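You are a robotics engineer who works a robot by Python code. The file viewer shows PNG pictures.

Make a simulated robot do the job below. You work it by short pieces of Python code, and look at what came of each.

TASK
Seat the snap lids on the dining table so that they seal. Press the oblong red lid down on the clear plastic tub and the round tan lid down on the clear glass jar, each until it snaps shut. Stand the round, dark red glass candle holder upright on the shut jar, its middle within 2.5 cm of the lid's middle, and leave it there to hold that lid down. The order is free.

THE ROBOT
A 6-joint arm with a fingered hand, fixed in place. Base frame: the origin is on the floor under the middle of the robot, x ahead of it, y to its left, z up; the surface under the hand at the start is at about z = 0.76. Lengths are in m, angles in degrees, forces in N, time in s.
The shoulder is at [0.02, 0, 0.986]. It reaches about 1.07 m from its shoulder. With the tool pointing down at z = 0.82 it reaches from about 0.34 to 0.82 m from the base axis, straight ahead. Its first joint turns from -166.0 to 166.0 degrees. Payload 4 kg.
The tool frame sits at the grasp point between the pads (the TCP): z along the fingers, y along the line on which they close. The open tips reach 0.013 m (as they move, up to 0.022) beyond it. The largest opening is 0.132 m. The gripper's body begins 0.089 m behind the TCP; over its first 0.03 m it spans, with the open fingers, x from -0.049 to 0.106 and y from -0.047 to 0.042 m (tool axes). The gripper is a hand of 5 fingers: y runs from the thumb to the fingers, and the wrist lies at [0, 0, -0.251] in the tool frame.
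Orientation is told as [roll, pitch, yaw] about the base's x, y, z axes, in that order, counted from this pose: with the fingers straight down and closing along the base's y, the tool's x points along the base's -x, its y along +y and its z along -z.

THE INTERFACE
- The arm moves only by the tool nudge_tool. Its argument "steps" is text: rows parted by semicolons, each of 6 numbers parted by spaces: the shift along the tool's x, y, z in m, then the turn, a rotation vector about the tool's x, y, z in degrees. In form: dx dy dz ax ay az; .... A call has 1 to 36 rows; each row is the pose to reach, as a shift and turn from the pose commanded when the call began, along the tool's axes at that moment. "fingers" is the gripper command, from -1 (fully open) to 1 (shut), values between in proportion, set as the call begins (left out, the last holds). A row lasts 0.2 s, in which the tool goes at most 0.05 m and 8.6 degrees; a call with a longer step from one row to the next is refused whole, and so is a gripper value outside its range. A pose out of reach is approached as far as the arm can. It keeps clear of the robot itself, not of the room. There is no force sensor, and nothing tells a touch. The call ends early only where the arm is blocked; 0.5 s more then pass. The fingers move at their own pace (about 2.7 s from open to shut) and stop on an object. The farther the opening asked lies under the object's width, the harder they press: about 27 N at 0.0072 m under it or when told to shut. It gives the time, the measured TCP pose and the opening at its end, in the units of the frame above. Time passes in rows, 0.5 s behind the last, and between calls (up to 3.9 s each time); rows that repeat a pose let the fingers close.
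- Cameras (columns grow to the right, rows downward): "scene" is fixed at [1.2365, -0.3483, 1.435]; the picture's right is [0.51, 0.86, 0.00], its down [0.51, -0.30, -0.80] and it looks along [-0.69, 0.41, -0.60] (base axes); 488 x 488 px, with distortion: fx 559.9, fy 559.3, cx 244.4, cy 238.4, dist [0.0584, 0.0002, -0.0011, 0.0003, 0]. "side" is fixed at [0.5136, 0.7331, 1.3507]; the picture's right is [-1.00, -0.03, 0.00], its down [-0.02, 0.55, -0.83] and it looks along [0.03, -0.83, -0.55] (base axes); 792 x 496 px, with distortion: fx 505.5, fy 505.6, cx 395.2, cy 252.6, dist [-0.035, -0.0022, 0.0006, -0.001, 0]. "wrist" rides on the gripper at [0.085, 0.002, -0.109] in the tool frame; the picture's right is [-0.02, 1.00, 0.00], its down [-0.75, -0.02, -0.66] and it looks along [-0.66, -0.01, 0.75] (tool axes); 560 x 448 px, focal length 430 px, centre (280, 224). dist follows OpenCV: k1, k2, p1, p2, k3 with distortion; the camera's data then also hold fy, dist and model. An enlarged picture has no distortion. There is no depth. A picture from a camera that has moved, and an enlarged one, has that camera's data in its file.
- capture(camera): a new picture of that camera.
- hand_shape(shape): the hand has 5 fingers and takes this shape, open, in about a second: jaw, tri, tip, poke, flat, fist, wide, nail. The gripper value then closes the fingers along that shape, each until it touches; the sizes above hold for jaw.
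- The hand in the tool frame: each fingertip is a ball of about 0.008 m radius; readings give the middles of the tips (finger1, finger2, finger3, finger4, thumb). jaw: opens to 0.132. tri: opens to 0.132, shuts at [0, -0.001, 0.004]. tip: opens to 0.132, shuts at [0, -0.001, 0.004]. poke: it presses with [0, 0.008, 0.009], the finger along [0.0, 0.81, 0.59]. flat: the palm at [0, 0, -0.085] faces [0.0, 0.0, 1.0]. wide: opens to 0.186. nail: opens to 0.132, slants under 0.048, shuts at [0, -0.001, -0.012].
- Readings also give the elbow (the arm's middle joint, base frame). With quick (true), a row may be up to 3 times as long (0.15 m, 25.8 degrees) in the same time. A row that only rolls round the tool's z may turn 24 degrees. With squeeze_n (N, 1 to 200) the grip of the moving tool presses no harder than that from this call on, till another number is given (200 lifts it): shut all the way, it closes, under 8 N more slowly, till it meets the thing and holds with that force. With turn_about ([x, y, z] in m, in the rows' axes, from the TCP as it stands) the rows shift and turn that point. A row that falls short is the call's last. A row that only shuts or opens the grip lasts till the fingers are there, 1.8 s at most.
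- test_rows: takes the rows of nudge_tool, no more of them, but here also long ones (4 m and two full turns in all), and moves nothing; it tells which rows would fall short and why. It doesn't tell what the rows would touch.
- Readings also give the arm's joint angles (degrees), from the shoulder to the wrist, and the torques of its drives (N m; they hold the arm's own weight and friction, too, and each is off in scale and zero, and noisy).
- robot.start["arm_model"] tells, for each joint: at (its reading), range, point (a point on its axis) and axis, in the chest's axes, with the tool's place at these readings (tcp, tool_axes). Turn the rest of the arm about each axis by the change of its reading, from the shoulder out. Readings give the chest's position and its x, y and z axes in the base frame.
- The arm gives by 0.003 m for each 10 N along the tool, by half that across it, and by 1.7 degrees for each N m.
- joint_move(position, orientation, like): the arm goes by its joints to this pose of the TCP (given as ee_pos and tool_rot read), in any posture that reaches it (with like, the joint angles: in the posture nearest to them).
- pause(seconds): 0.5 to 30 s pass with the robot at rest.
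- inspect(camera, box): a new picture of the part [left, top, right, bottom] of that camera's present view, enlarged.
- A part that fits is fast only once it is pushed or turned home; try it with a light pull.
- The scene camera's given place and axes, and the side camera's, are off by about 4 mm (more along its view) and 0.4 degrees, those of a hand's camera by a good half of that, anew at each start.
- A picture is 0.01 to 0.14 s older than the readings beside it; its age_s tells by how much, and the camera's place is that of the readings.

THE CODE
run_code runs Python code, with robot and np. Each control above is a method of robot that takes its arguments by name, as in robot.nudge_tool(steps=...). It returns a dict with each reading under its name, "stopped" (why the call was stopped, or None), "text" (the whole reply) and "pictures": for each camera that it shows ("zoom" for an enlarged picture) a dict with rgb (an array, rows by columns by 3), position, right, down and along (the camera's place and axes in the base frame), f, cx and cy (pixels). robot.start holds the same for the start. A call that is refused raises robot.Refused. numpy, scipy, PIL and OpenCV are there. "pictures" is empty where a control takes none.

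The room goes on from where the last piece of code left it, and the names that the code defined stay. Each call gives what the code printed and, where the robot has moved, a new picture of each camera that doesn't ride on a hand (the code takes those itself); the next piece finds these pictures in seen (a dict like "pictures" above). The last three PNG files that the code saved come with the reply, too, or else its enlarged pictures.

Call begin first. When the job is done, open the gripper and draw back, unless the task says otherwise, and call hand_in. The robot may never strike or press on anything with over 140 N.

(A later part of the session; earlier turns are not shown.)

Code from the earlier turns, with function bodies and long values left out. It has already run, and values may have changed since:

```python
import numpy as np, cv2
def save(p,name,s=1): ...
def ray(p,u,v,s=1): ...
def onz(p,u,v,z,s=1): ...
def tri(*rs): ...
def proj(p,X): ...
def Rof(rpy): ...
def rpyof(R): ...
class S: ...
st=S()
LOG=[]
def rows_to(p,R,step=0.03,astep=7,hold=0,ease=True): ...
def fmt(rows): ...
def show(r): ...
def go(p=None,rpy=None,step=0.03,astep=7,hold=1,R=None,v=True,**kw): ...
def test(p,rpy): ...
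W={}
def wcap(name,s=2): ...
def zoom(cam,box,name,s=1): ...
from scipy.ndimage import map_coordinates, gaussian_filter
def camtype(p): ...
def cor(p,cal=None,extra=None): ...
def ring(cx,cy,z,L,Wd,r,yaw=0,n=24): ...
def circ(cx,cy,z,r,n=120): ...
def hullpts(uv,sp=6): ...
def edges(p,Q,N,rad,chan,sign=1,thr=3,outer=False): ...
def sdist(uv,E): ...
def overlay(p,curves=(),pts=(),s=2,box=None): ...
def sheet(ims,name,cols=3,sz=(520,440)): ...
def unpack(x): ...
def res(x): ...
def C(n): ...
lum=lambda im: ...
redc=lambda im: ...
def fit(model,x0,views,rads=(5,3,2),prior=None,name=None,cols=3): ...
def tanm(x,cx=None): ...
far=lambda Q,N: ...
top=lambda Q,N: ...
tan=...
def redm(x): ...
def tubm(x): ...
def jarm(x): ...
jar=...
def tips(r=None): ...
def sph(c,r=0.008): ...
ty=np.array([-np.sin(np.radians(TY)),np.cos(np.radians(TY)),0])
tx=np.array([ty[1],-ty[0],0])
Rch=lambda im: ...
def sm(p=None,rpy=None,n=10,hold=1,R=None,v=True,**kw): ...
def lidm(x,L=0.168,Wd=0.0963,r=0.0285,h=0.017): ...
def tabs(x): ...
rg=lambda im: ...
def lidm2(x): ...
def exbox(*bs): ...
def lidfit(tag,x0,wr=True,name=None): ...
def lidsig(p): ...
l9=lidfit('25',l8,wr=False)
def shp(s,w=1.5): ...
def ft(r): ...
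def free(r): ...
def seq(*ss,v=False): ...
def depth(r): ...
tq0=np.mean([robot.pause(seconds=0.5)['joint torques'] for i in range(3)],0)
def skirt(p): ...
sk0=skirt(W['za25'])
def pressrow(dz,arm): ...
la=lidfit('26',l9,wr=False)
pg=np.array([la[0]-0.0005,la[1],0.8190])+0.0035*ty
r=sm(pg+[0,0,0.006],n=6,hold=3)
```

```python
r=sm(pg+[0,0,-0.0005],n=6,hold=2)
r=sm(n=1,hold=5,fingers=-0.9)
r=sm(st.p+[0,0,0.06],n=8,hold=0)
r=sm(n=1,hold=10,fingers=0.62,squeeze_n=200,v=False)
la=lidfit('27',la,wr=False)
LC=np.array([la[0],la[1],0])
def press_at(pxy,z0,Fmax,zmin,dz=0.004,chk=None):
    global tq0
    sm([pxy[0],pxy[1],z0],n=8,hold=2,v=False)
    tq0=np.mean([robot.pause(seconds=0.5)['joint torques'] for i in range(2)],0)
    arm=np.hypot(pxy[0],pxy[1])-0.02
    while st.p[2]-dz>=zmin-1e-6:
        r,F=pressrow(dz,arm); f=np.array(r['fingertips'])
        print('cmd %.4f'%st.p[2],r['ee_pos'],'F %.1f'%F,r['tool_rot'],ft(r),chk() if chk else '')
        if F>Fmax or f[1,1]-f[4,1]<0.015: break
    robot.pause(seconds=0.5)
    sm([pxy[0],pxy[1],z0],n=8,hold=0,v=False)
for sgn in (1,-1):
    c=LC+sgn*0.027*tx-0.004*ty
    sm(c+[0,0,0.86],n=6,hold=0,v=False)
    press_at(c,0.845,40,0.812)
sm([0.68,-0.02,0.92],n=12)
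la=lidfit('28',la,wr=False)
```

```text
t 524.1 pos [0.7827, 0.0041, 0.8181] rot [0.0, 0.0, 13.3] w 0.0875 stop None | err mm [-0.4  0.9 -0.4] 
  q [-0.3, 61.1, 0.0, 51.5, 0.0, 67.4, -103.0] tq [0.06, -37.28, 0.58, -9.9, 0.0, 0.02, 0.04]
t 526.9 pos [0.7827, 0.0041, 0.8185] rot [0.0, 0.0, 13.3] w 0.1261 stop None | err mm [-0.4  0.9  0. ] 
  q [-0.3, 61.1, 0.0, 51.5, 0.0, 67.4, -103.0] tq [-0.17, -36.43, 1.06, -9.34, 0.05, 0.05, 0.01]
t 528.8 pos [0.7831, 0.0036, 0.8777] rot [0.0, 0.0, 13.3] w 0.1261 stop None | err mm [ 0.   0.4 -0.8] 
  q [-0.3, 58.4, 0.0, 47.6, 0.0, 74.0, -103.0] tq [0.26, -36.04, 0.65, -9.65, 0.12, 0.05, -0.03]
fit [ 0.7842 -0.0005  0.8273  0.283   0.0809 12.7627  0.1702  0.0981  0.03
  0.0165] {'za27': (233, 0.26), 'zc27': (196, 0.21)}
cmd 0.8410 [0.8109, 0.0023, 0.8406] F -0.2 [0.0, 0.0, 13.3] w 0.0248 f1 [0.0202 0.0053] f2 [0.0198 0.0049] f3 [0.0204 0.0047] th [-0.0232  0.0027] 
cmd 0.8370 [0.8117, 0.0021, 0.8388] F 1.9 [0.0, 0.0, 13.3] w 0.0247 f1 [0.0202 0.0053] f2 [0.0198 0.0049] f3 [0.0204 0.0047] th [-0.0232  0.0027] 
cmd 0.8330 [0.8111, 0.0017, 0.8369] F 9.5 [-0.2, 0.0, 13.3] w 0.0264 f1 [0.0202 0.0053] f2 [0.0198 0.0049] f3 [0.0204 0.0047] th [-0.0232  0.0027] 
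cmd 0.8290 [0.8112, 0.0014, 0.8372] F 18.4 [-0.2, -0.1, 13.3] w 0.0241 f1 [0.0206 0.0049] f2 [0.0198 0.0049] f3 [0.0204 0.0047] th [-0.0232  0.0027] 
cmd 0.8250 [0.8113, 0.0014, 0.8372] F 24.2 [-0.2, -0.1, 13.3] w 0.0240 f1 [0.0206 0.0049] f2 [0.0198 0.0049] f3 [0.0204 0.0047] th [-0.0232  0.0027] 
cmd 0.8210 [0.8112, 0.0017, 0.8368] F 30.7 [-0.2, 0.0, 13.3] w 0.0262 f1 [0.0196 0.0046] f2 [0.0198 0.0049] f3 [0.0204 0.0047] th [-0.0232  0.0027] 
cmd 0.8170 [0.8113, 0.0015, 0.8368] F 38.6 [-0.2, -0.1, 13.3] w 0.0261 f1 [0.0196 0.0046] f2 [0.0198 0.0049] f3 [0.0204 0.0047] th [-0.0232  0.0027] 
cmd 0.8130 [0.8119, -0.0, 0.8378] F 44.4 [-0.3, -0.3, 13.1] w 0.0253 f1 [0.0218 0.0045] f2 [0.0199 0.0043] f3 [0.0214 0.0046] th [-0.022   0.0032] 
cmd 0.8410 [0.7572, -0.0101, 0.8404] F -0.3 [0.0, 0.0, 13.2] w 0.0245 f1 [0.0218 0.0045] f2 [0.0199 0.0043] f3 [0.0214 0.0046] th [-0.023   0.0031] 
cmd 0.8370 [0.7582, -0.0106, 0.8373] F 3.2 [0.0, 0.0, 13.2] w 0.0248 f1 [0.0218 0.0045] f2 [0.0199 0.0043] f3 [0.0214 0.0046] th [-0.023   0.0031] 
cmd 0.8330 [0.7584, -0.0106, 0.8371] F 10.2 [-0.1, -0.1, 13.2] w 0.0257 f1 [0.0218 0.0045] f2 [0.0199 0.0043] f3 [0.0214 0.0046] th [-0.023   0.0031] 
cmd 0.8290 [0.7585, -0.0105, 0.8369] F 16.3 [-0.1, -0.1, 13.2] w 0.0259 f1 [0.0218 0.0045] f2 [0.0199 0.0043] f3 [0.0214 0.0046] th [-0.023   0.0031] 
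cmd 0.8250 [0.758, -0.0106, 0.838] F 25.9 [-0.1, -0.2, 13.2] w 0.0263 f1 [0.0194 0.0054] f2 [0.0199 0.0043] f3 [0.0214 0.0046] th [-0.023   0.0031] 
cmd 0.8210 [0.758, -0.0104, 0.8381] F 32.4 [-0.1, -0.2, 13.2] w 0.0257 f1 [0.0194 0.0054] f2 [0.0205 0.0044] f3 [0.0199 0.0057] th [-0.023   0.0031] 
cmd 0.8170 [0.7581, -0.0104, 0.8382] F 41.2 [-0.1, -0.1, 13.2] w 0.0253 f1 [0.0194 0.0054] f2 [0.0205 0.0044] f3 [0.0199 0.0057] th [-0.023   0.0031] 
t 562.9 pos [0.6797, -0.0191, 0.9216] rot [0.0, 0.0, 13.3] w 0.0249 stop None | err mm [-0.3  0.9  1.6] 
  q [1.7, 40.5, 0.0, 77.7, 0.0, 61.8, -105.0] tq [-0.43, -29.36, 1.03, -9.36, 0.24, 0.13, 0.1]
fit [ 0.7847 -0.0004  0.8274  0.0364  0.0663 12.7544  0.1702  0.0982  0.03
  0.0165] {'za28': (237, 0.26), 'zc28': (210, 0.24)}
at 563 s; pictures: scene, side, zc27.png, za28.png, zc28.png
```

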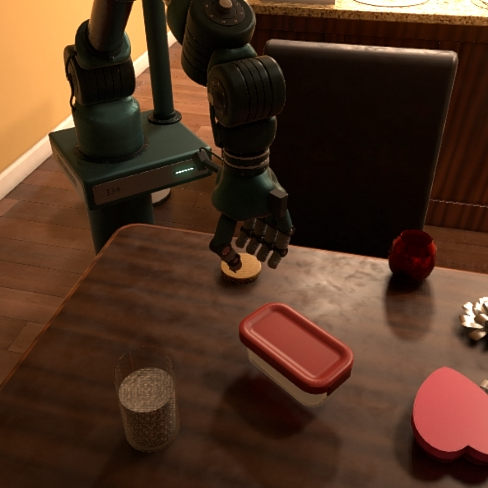

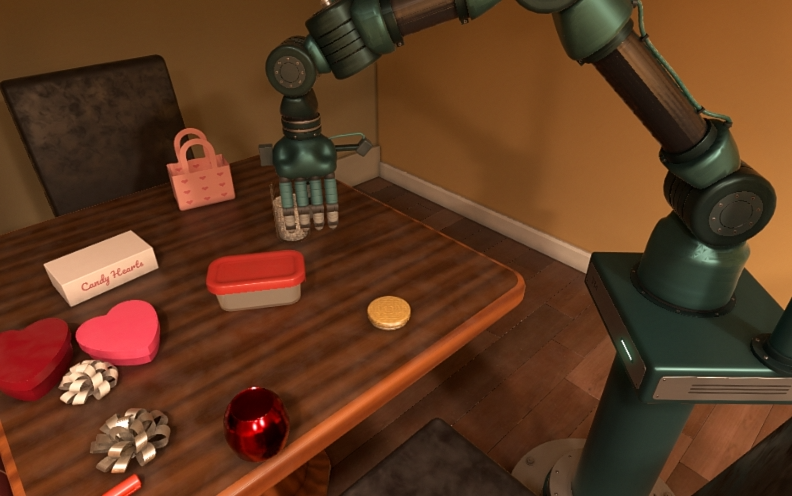

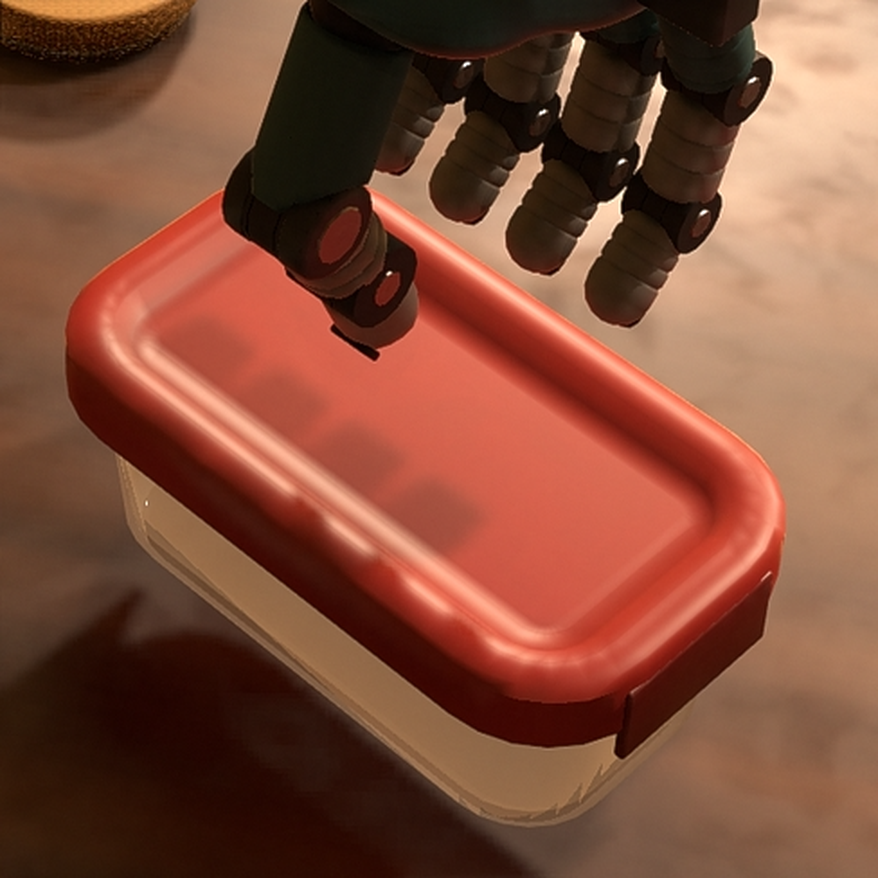

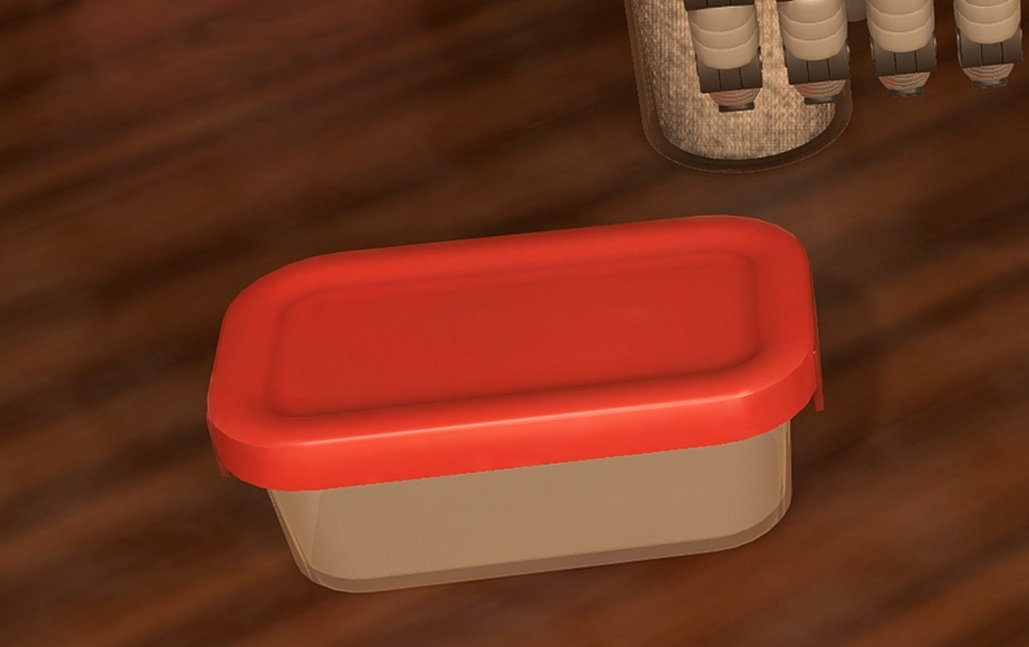

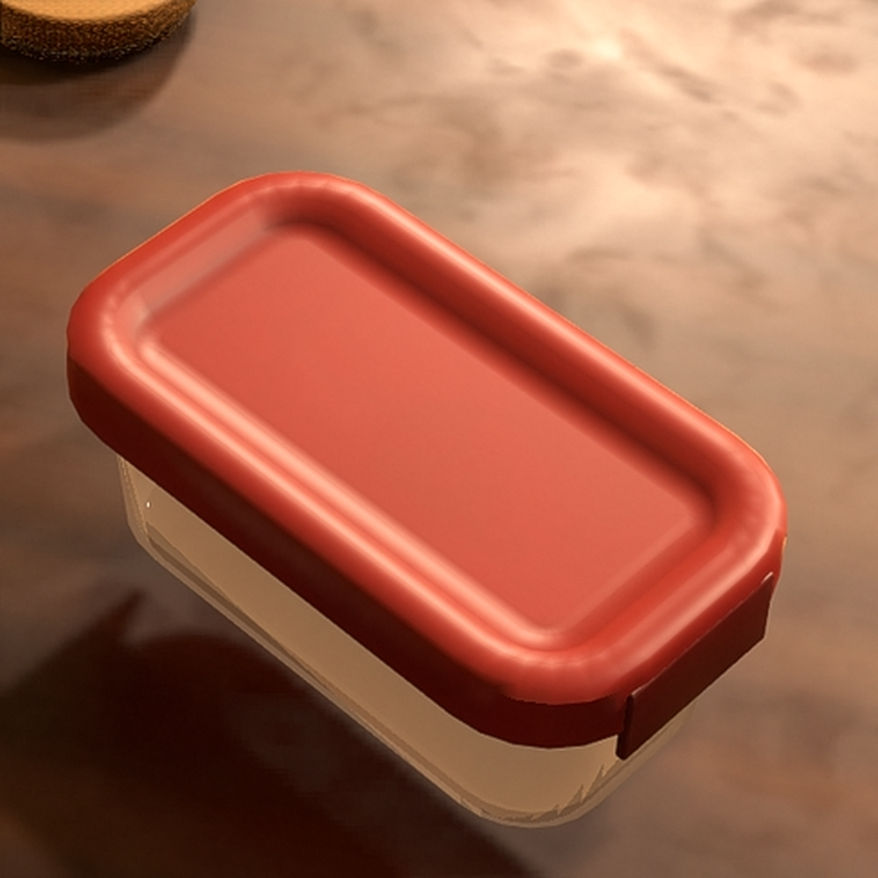

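```python
r=sm([0.5447,0.0498,0.86],[0,0,-90],n=24,fingers=-1,hold=2); print(r['fingertips'])
r=robot.hand_shape(shape='tri'); st.last=r; print(r['fingertips'])
r=sm(n=1,hold=4,fingers=-0.45); print(r['width'],r['fingertips'])
wcap('w30')
t2=fit(tanm,tan,{'w30':(lum,1,None)},prior=[1,1,1e-5,1e-5,1e-5])
pg=np.array([0.5447,0.0498,0.7778])+np.array([0.002,0,0])
r=sm(pg+[0,0,0.03],n=6,hold=1)
r=sm(pg,n=8,hold=2)
wcap('w31'); zoom('side',[325,255,457,345],'za',1.3); zoom('scene',[190,210,300,320],'zc',1.8);
```

```text
t 568.1 pos [0.5448, 0.0505, 0.8612] rot [0.0, -0.1, -90.2] w 0.1317 stop None | err mm [0.1 0.7 1.2] 
  q [-5.4, 30.4, 0.0, 109.2, 0.0, 40.4, 5.6] tq [-0.34, -24.48, 0.6, -6.9, 0.11, -0.09, 0.01]
[[0.0351, 0.0746, 0.0051], [0.0118, 0.0744, 0.0046], [-0.0117, 0.0742, 0.005], [-0.036, 0.0738, 0.005], [-0.0007, -0.0763, 0.0035]]
[[0.0349, 0.1014, -0.011], [0.0118, 0.0744, 0.0046], [-0.0117, 0.0742, 0.005], [-0.0353, 0.1003, -0.0101], [-0.0007, -0.0763, 0.0035]]
t 571.2 pos [0.5449, 0.0505, 0.8612] rot [0.1, -0.1, -90.2] w 0.0945 stop None | err mm [0.2 0.7 1.2] 
  q [-5.4, 30.4, 0.0, 109.2, 0.0, 40.4, 5.6] tq [-0.08, -23.63, 0.66, -7.68, 0.02, -0.06, 0.04]
0.0945 [[0.035, 0.1022, -0.0123], [0.0118, 0.0565, 0.0052], [-0.0122, 0.0566, 0.0048], [-0.0348, 0.1028, -0.0122], [-0.001, -0.0567, 0.0035]]
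fit [0.5456 0.0498 0.7794 0.0369 0.0133] {'w30': (89, 0.25)}
t 572.8 pos [0.5472, 0.0501, 0.8075] rot [0.0, -0.1, -90.2] w 0.0945 stop None | err mm [ 0.5  0.3 -0.3] 
  q [-5.5, 35.3, 0.0, 110.7, 0.0, 33.9, 5.6] tq [-0.01, -25.12, 0.98, -6.67, 0.08, -0.13, 0.06]
t 574.8 pos [0.547, 0.0501, 0.7778] rot [0.1, -0.1, -90.2] w 0.0945 stop None | err mm [0.3 0.3 0. ] 
  q [-5.5, 38.3, 0.0, 111.4, 0.0, 30.3, 5.6] tq [0.13, -26.56, 0.91, -6.04, 0.03, -0.1, 0.07]
at 575 s; pictures: scene, side, w31.png, za.png, zc.png
```

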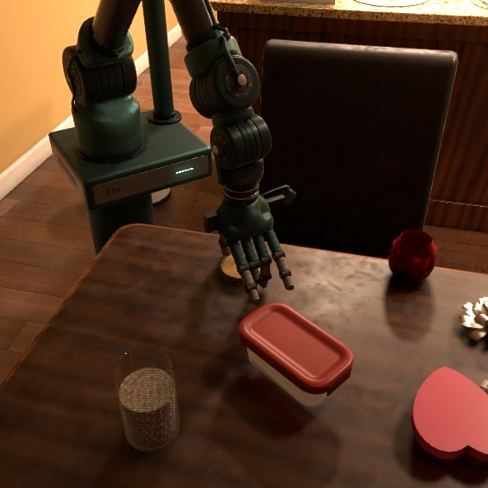

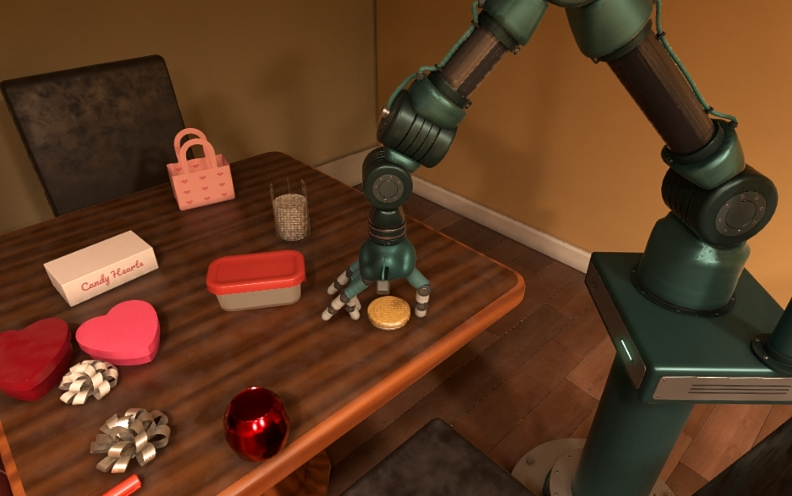

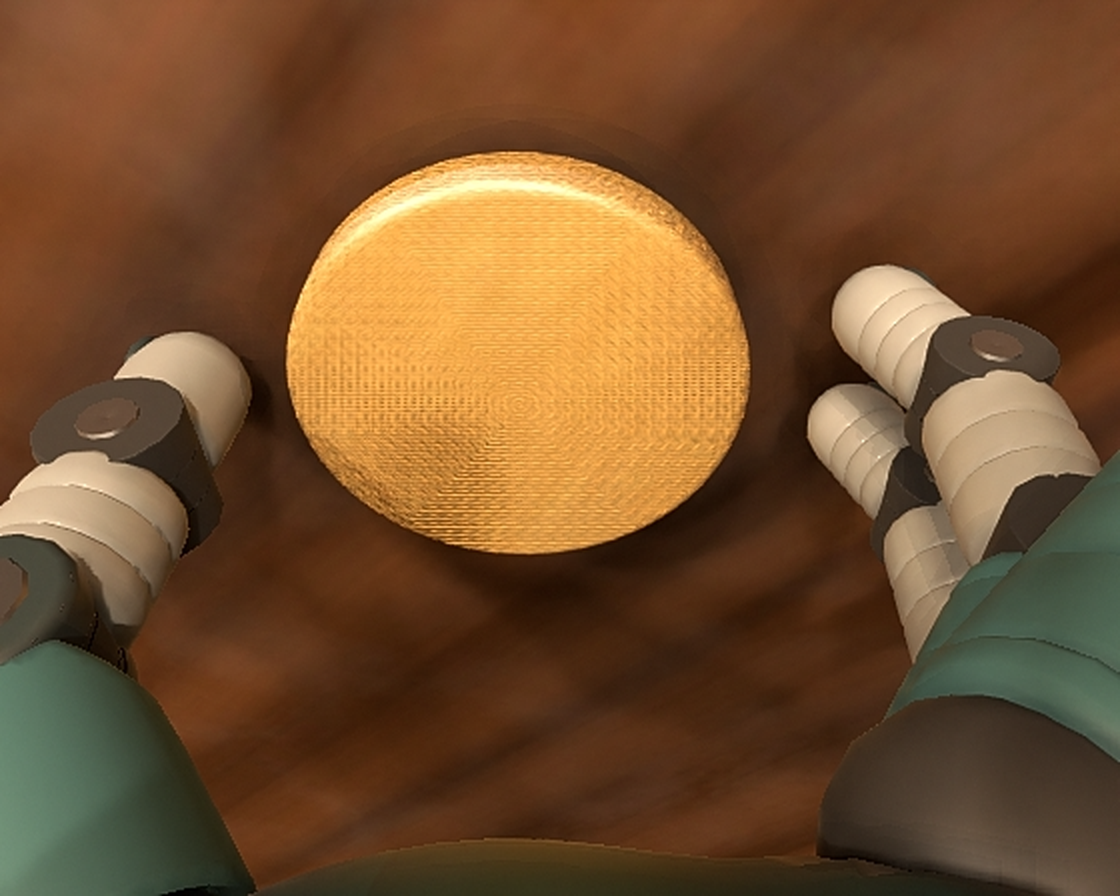

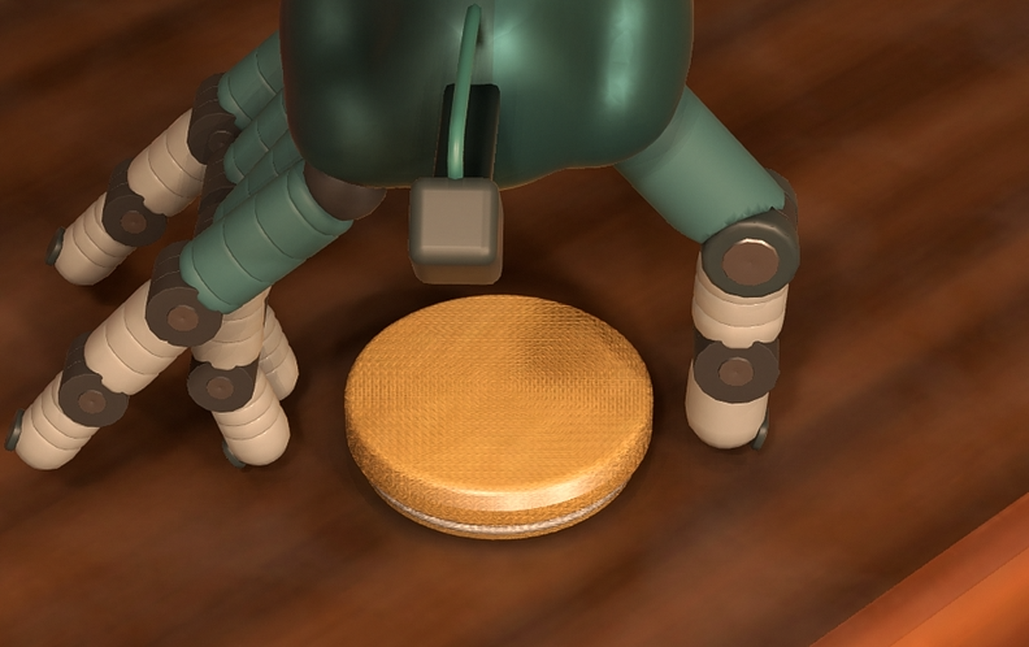

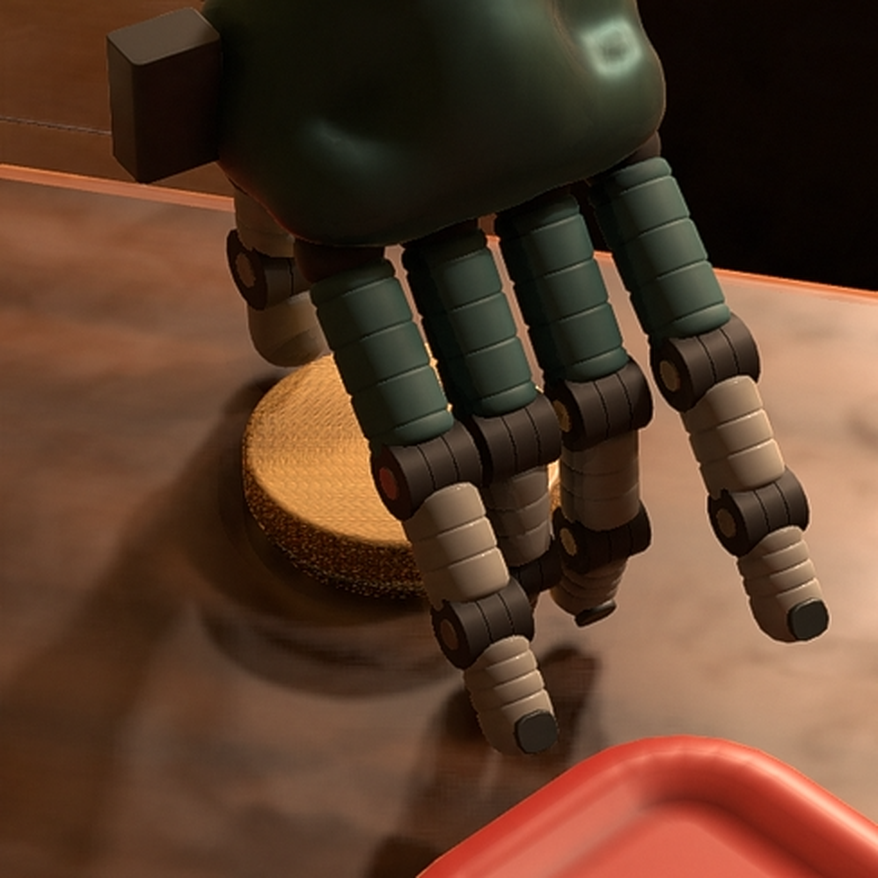

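```python
r=sm(st.p+[-0.001,0,0],n=2,hold=1)
r=sm(n=1,hold=14,fingers=1,squeeze_n=6); print(r['fingertips'])
wcap('w32')
r=sm(st.p+[0,0,0.008],n=6,hold=3); print(r['fingertips'])
r=robot.pause(seconds=2); st.last=r; print(r['width'])
wcap('w33'); zoom('side',[325,255,457,345],'za',1.3);
```

```text
t 575.5 pos [0.5466, 0.0482, 0.7796] rot [0.1, -0.1, -90.2] w 0.0945 stop None | err mm [ 0.9 -1.6  1.8] 
  q [-5.4, 38.2, 0.0, 111.5, 0.0, 30.2, 5.5] tq [0.33, -25.87, 0.76, -6.18, 0.04, -0.03, 0.05]
t 580.1 pos [0.5452, 0.0502, 0.7778] rot [0.1, -0.1, -90.2] w 0.0684 stop None | err mm [-0.5  0.4  0. ] 
  q [-5.4, 38.2, 0.0, 111.7, 0.0, 30.1, 5.6] tq [0.29, -26.13, 1.18, -5.65, 0.05, -0.09, 0.01]
[[0.035, 0.0791, 0.0039], [0.0121, 0.0384, 0.0053], [-0.0126, 0.0388, 0.0047], [-0.0355, 0.079, 0.0031], [0.0004, -0.0475, 0.0029]]
t 582.0 pos [0.5451, 0.0498, 0.7856] rot [0.1, -0.1, -90.2] w 0.0684 stop None | err mm [-0.6  0.  -0.2] 
  q [-5.4, 37.4, 0.0, 111.5, 0.0, 31.0, 5.6] tq [0.37, -25.38, 0.7, -5.93, 0.05, -0.12, 0.08]
[[0.035, 0.0791, 0.0039], [0.0121, 0.0384, 0.0053], [-0.0126, 0.0388, 0.0047], [-0.0355, 0.079, 0.0031], [0.0004, -0.0475, 0.0029]]
0.0684
at 584 s; pictures: scene, side, w32.png, w33.png, za.png
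```

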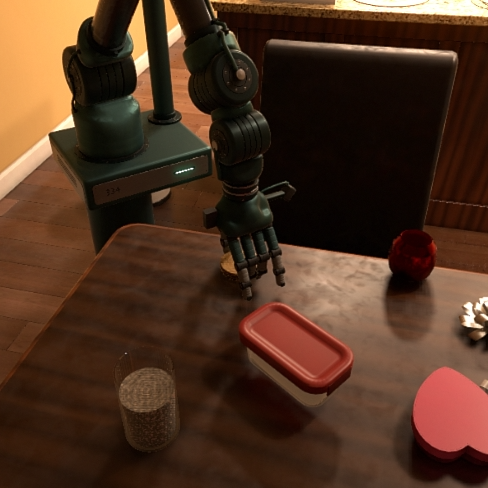

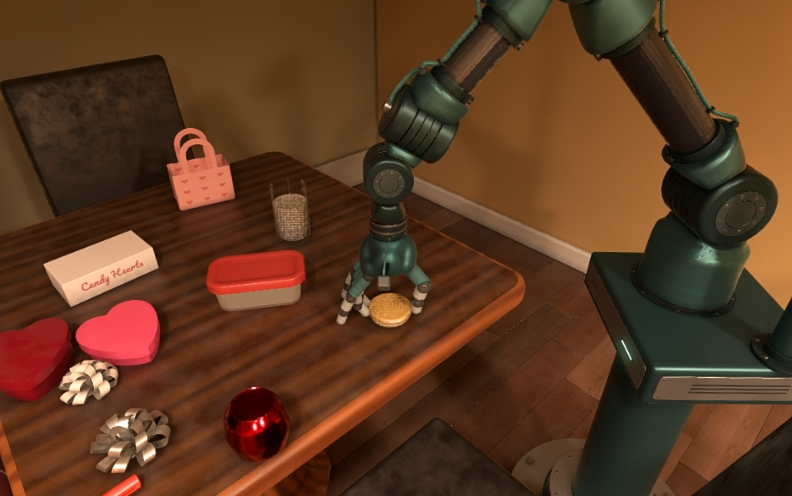

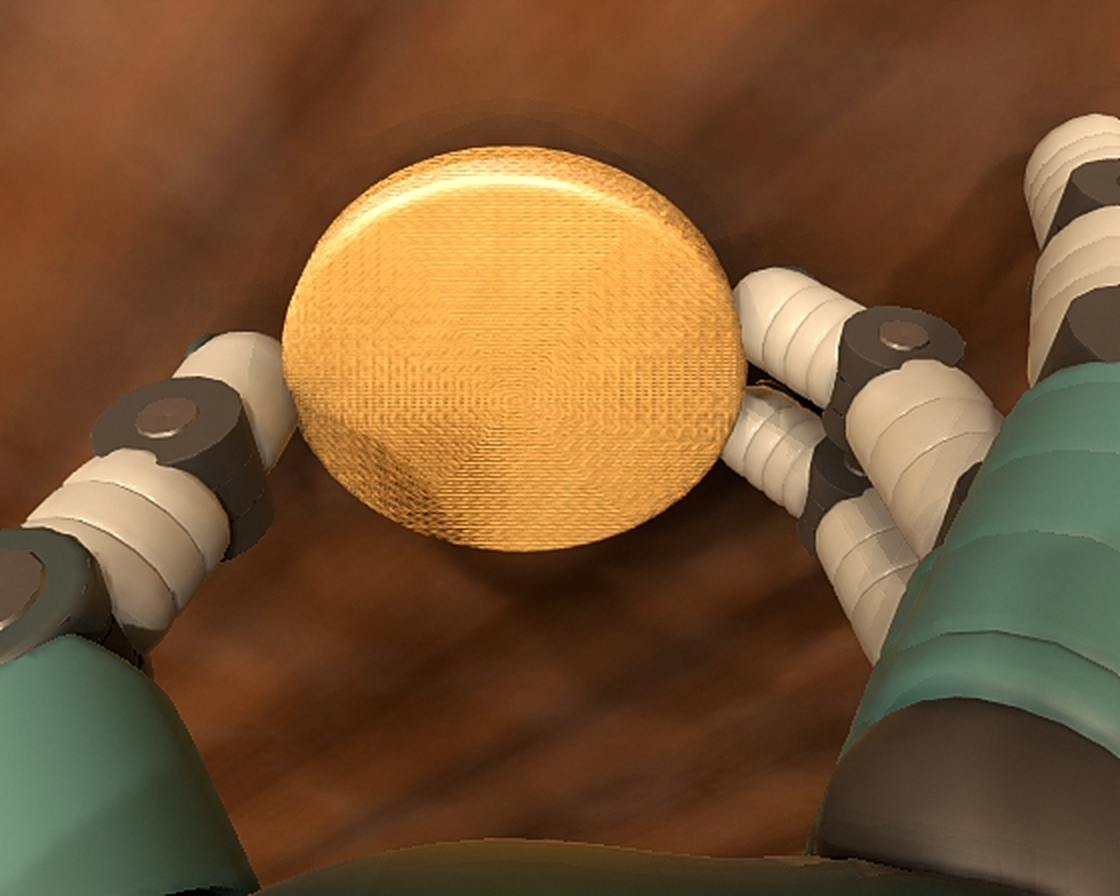

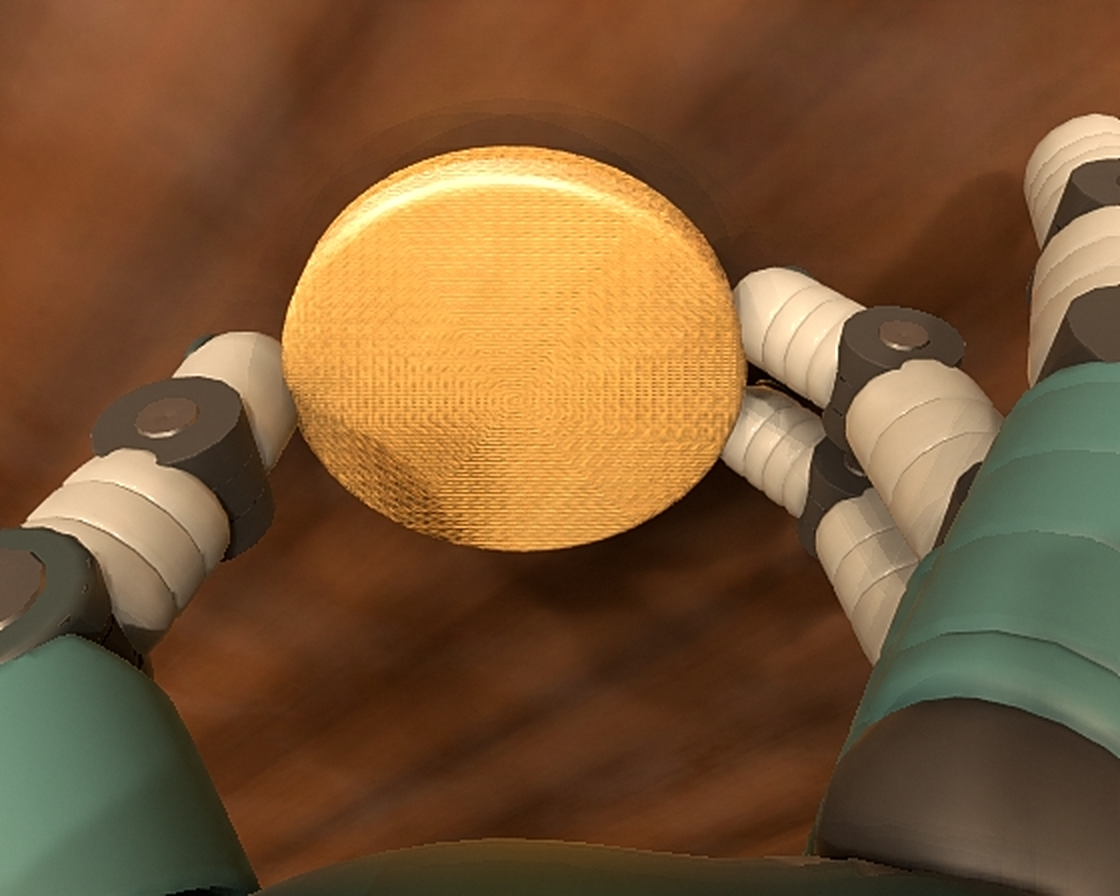

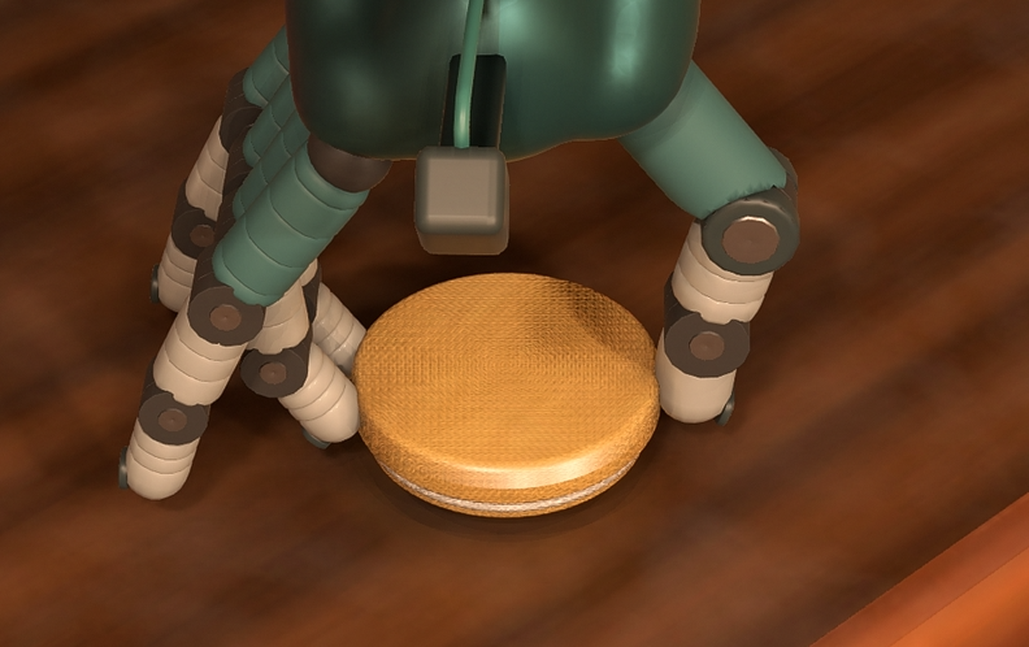

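```python
r=sm([0.5457,0.0498,0.80],n=5,hold=0); assert r['width']>0.066
r=sm([0.60,-0.21,0.80],n=26,hold=0); assert r['width']>0.066
r=sm([0.61,-0.2226,0.915],n=16,hold=0); assert r['width']>0.066
wcap('w34')
r=sm([0.7707,-0.2232,0.915],n=20,hold=1); assert r['width']>0.066
r=sm([0.7707,-0.2232,0.910],n=4,hold=3); print(r['fingertips'])
wcap('w35'); zoom('side',[225,150,357,250],'za35',1.4); zoom('scene',[85,315,205,460],'zc35',1.8);
```

```text
t 585.3 pos [0.5449, 0.0502, 0.7992] rot [0.0, -0.1, -90.2] w 0.0684 stop None | err mm [-0.8  0.4 -0.8] 
  q [-5.4, 36.0, 0.0, 111.2, 0.0, 32.7, 5.5] tq [0.19, -25.43, 0.77, -6.04, -0.01, -0.03, 0.08]
t 590.6 pos [0.6001, -0.2103, 0.8001] rot [0.1, -0.1, -90.2] w 0.0684 stop None | err mm [ 0.1 -0.3  0.1] 
  q [19.9, 43.8, 0.0, 93.4, 0.0, 42.8, -19.7] tq [0.13, -29.06, 0.66, -8.05, 0.1, -0.02, -0.06]
t 594.1 pos [0.6112, -0.2217, 0.9156] rot [0.1, 0.1, -90.1] w 0.0684 stop None | err mm [1.2 0.9 0.6] 
  q [20.6, 37.2, 0.0, 85.1, 0.0, 57.6, -20.5] tq [0.34, -29.04, 0.35, -8.95, 0.16, 0.06, -0.05]
t 598.4 pos [0.7705, -0.2218, 0.9144] rot [-0.1, 0.0, -90.2] w 0.0684 stop None | err mm [-0.2  1.4 -0.6] 
  q [16.6, 62.8, 0.0, 32.3, 0.0, 84.9, -16.4] tq [0.06, -37.76, 0.93, -9.81, 0.02, -0.09, 0.09]
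t 599.9 pos [0.7706, -0.2236, 0.91] rot [0.0, 0.0, -90.2] w 0.0684 stop None | err mm [-0.1 -0.4  0. ] 
  q [16.6, 63.0, 0.0, 32.6, -0.1, 84.3, -16.4] tq [-0.21, -37.49, 1.25, -10.45, 0.07, 0.0, 0.07]
[[0.0343, 0.0786, 0.0046], [0.0121, 0.0384, 0.0053], [-0.0126, 0.0388, 0.0047], [-0.0355, 0.079, 0.0031], [0.0004, -0.0475, 0.0029]]
at 600 s; pictures: scene, side, w35.png, za35.png, zc35.png
```

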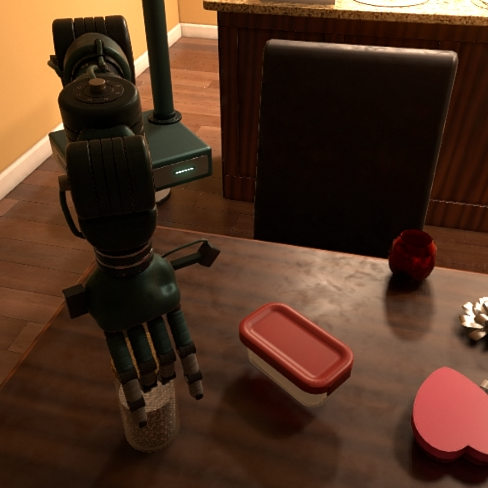

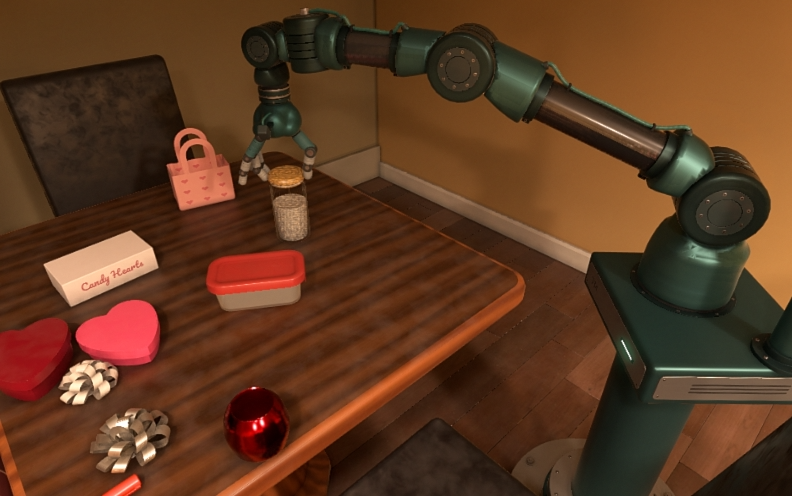

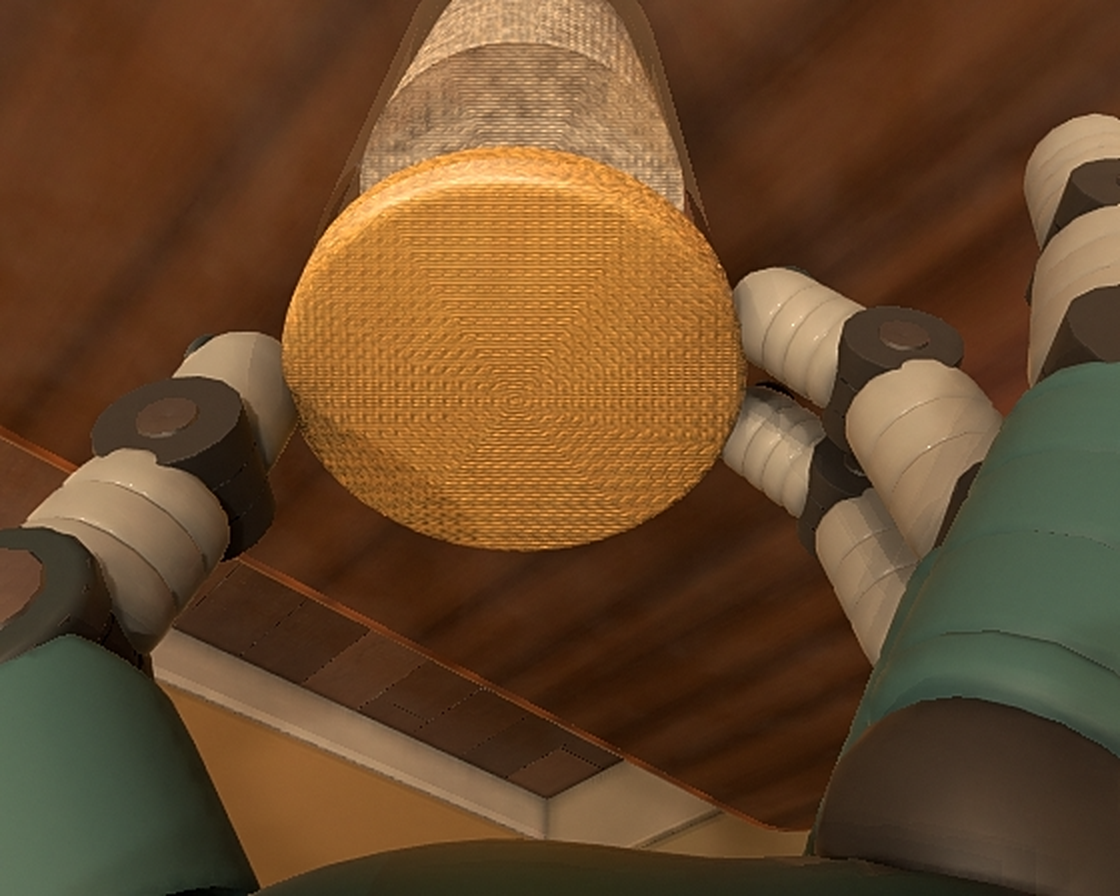

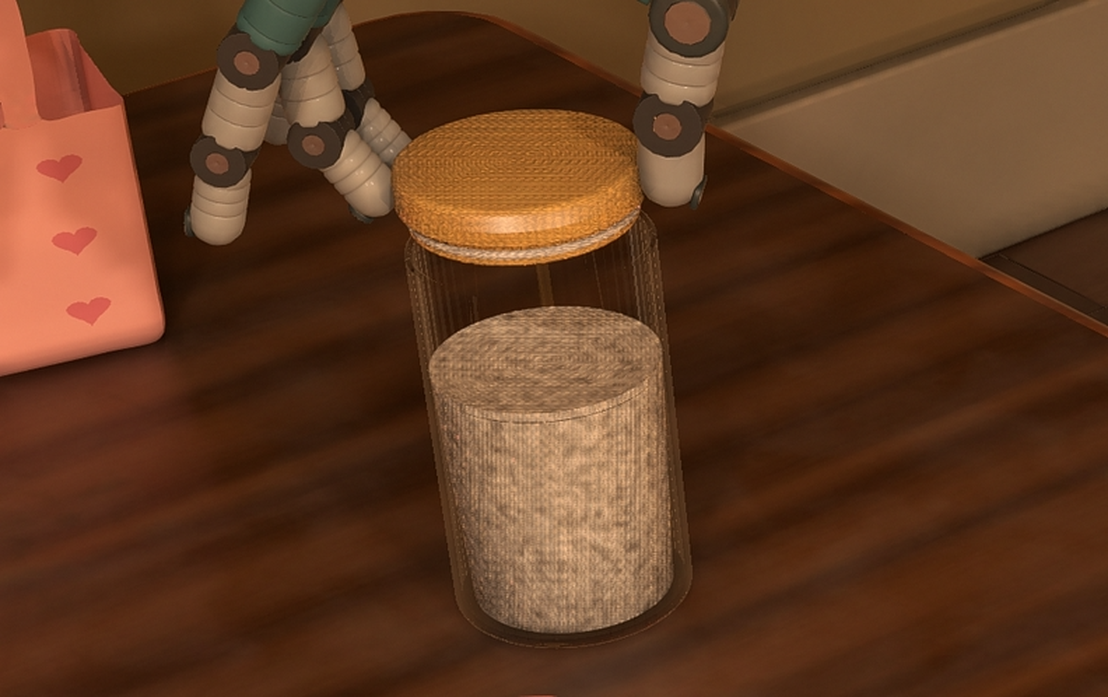

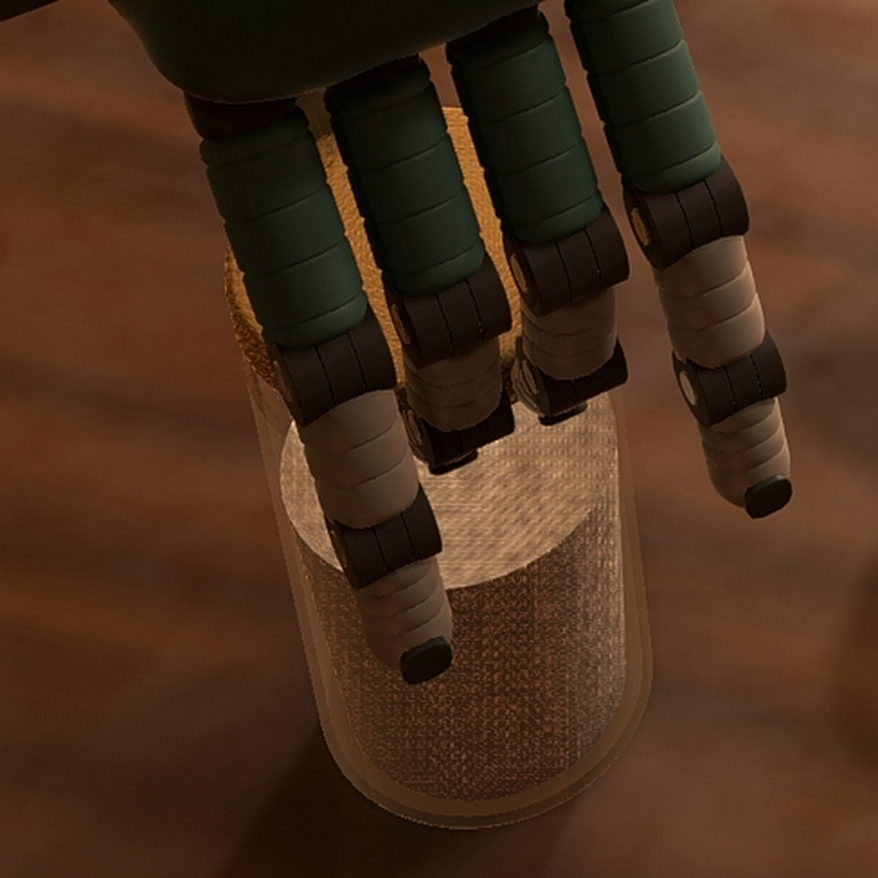

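```python
# lid size from the picture on the table
t3=fit(tanm,[0.5447,0.0498,0.7794,0.0369,0.010],{'w31':(lum,1,None)},prior=[1,1,1e-5,1,1])
tl=fit(tanm,[0.7677,-0.2226,0.9116,t3[3],t3[4]],{'w35':(lambda im:im[...,0]-im[...,2],1,exbox([100,150,160,230],[350,130,400,240]))},prior=[1,1,1,1e-5,1e-5])
ts_=fit(tanm,tl,{'za35':(lambda im:im[...,0]-im[...,2],1,lambda Q,N:N[:,1]<-0.3)},prior=[1,1e-5,1,1e-5,1e-5])
def fillm(x): return circ(x[0],x[1],x[2],x[3])
fl=fit(fillm,[0.7677,-0.2225,0.8432,0.0335],{'w7':(lum,1,far),'w8':(lum,1,far),'w9':(lum,1,far),'z5':(lum,1,None),'zj':(lum,1,top)})
def fillc(x): return np.vstack([circ(x[0],x[1],fl[2],fl[3]),circ(x[0],x[1],0.765,fl[3])])
def jarc(x): return np.vstack([circ(x[0],x[1],0.8845,x[2]),circ(x[0],x[1],0.762,x[2])])
ims=[overlay(W[n],[proj(C(n),tanm(tl)),proj(C(n),jarm(jar)),proj(C(n),fillm(fl)),proj(C(n),jarc([jar[0],jar[1],jar[3]]))],s=3,box=b) for n,b in(('w35',[110,0,400,300]),('za35',[250,60,520,330]),('zc35',[100,30,380,330]))]
sheet(ims,'o1.png',cols=3,sz=(640,660))
```

```text
fit [0.5443 0.0498 0.7794 0.0365 0.0105] {'w31': (137, 0.23)}
fit [ 0.7683 -0.2213  0.9107  0.0365  0.0105] {'w35': (97, 0.18)}
fit [ 0.7686 -0.2213  0.9115  0.0365  0.0105] {'za35': (40, 0.23)}
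fit [ 0.7677 -0.2227  0.8439  0.0354] {'w7': (39, 0.25), 'w8': (51, 0.24), 'w9': (41, 0.27), 'z5': (123, 0.24), 'zj': (48, 0.49)}
at 600 s; pictures: o1.png
```

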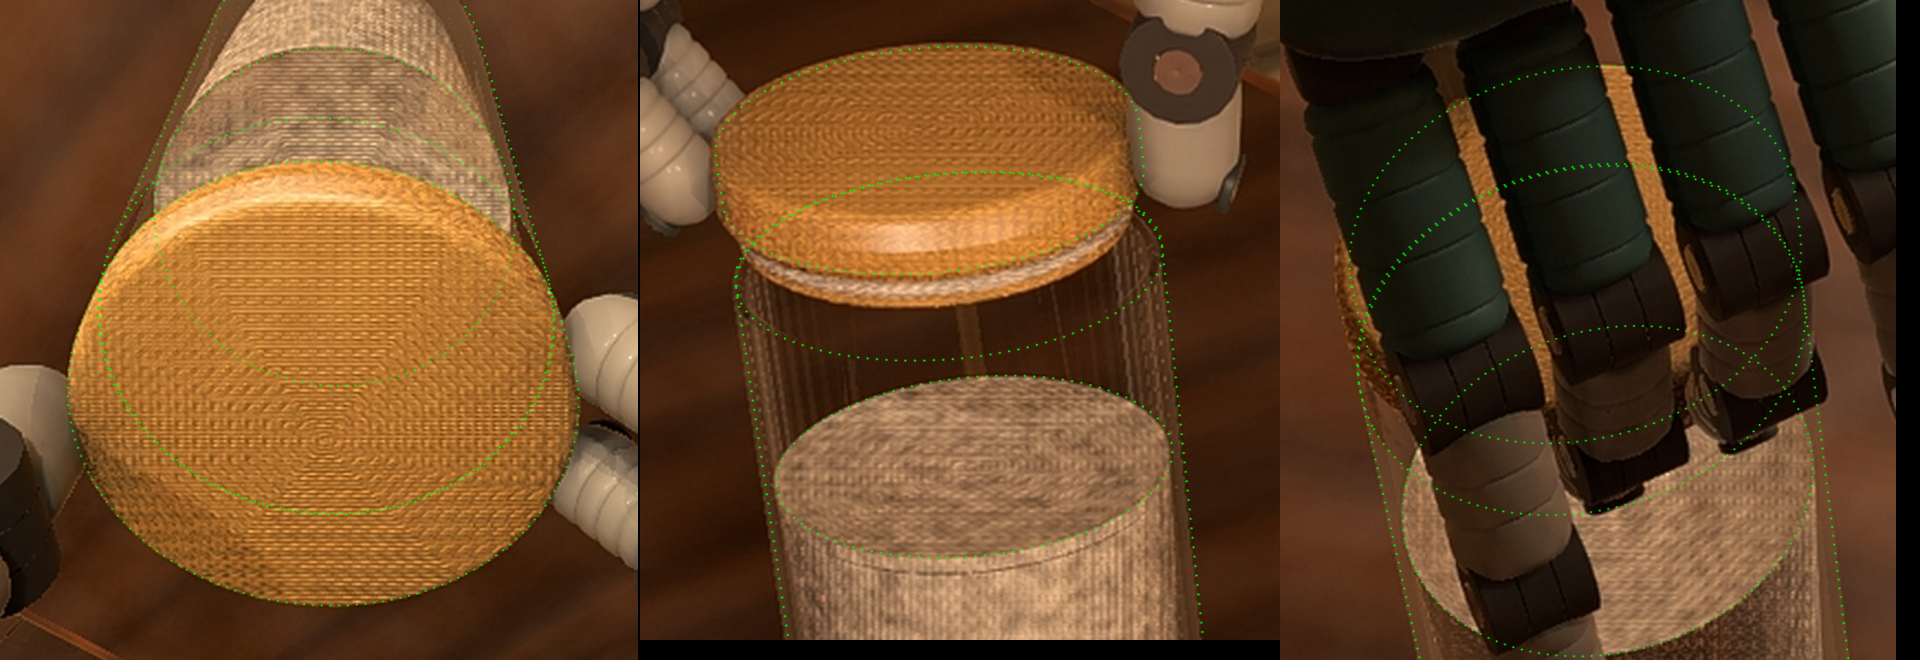

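```python
def tsig(p):
    im=p['rgb'].astype(float); g=gaussian_filter(im[...,0]-im[...,2],1.0)
    def e(prof): d=np.abs(np.gradient(prof)); i=int(np.argmax(d)); lo=max(i-2,0); w=d[lo:i+3]; return (np.arange(lo,lo+len(w))*w).sum()/w.sum()
    return np.round([e(g[262:295,255:270].mean(1))+262,e(g[150,135:160])+135,e(g[240,325:360])+325],1)
s0=tsig(W['w35']); print(s0)
r=sm([0.7700,-0.2233,0.904],n=4,hold=2); tq0=np.array(r['joint torques'])
for i in range(7):
    r=sm(st.p+[0,0,-0.002],n=2,hold=2,v=False); s=tsig(wcap('wt')); F=(r['joint torques'][1]+37.6)/0.78
    print('cmd %.4f'%st.p[2],r['ee_pos'],r['tool_rot'],'F %.1f'%F,s,r['width'])
    if F>2.0 or np.abs(s-s0).max()>2: break
wcap('w36'); zoom('side',[225,150,357,250],'za36',1.4); zoom('scene',[85,315,205,460],'zc36',1.8);
```

```text
[274.8 145.  348.9]
t 601.3 pos [0.7704, -0.2241, 0.9039] rot [-0.1, 0.0, -90.2] w 0.0684 stop None | err mm [ 0.4 -0.8 -0.1] 
  q [16.6, 62.8, 0.0, 33.9, 0.0, 83.2, -16.4] tq [0.36, -37.89, 0.6, -9.79, 0.02, -0.12, 0.06]
cmd 0.9020 [0.7707, -0.2231, 0.9025] [0.2, 0.0, -90.1] F 0.7 [274.8 145.  348.9] 0.0684
cmd 0.9000 [0.7712, -0.2241, 0.8998] [0.2, 0.0, -90.2] F 0.5 [274.7 145.  348.9] 0.0684
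cmd 0.8980 [0.7695, -0.2237, 0.8968] [0.1, 0.0, -90.2] F 0.1 [274.2 145.1 348.9] 0.0684
cmd 0.8960 [0.7711, -0.223, 0.8952] [-0.1, 0.0, -90.1] F 0.4 [274.2 145.  348.9] 0.0684
cmd 0.8940 [0.7704, -0.2225, 0.8943] [0.1, 0.1, -90.3] F 0.3 [274.2 145.  348.9] 0.0684
cmd 0.8920 [0.77, -0.2233, 0.894] [0.1, 0.0, -90.1] F 3.6 [274.9 144.9 349. ] 0.0684
at 607 s; pictures: scene, side, w36.png, za36.png, zc36.png
```

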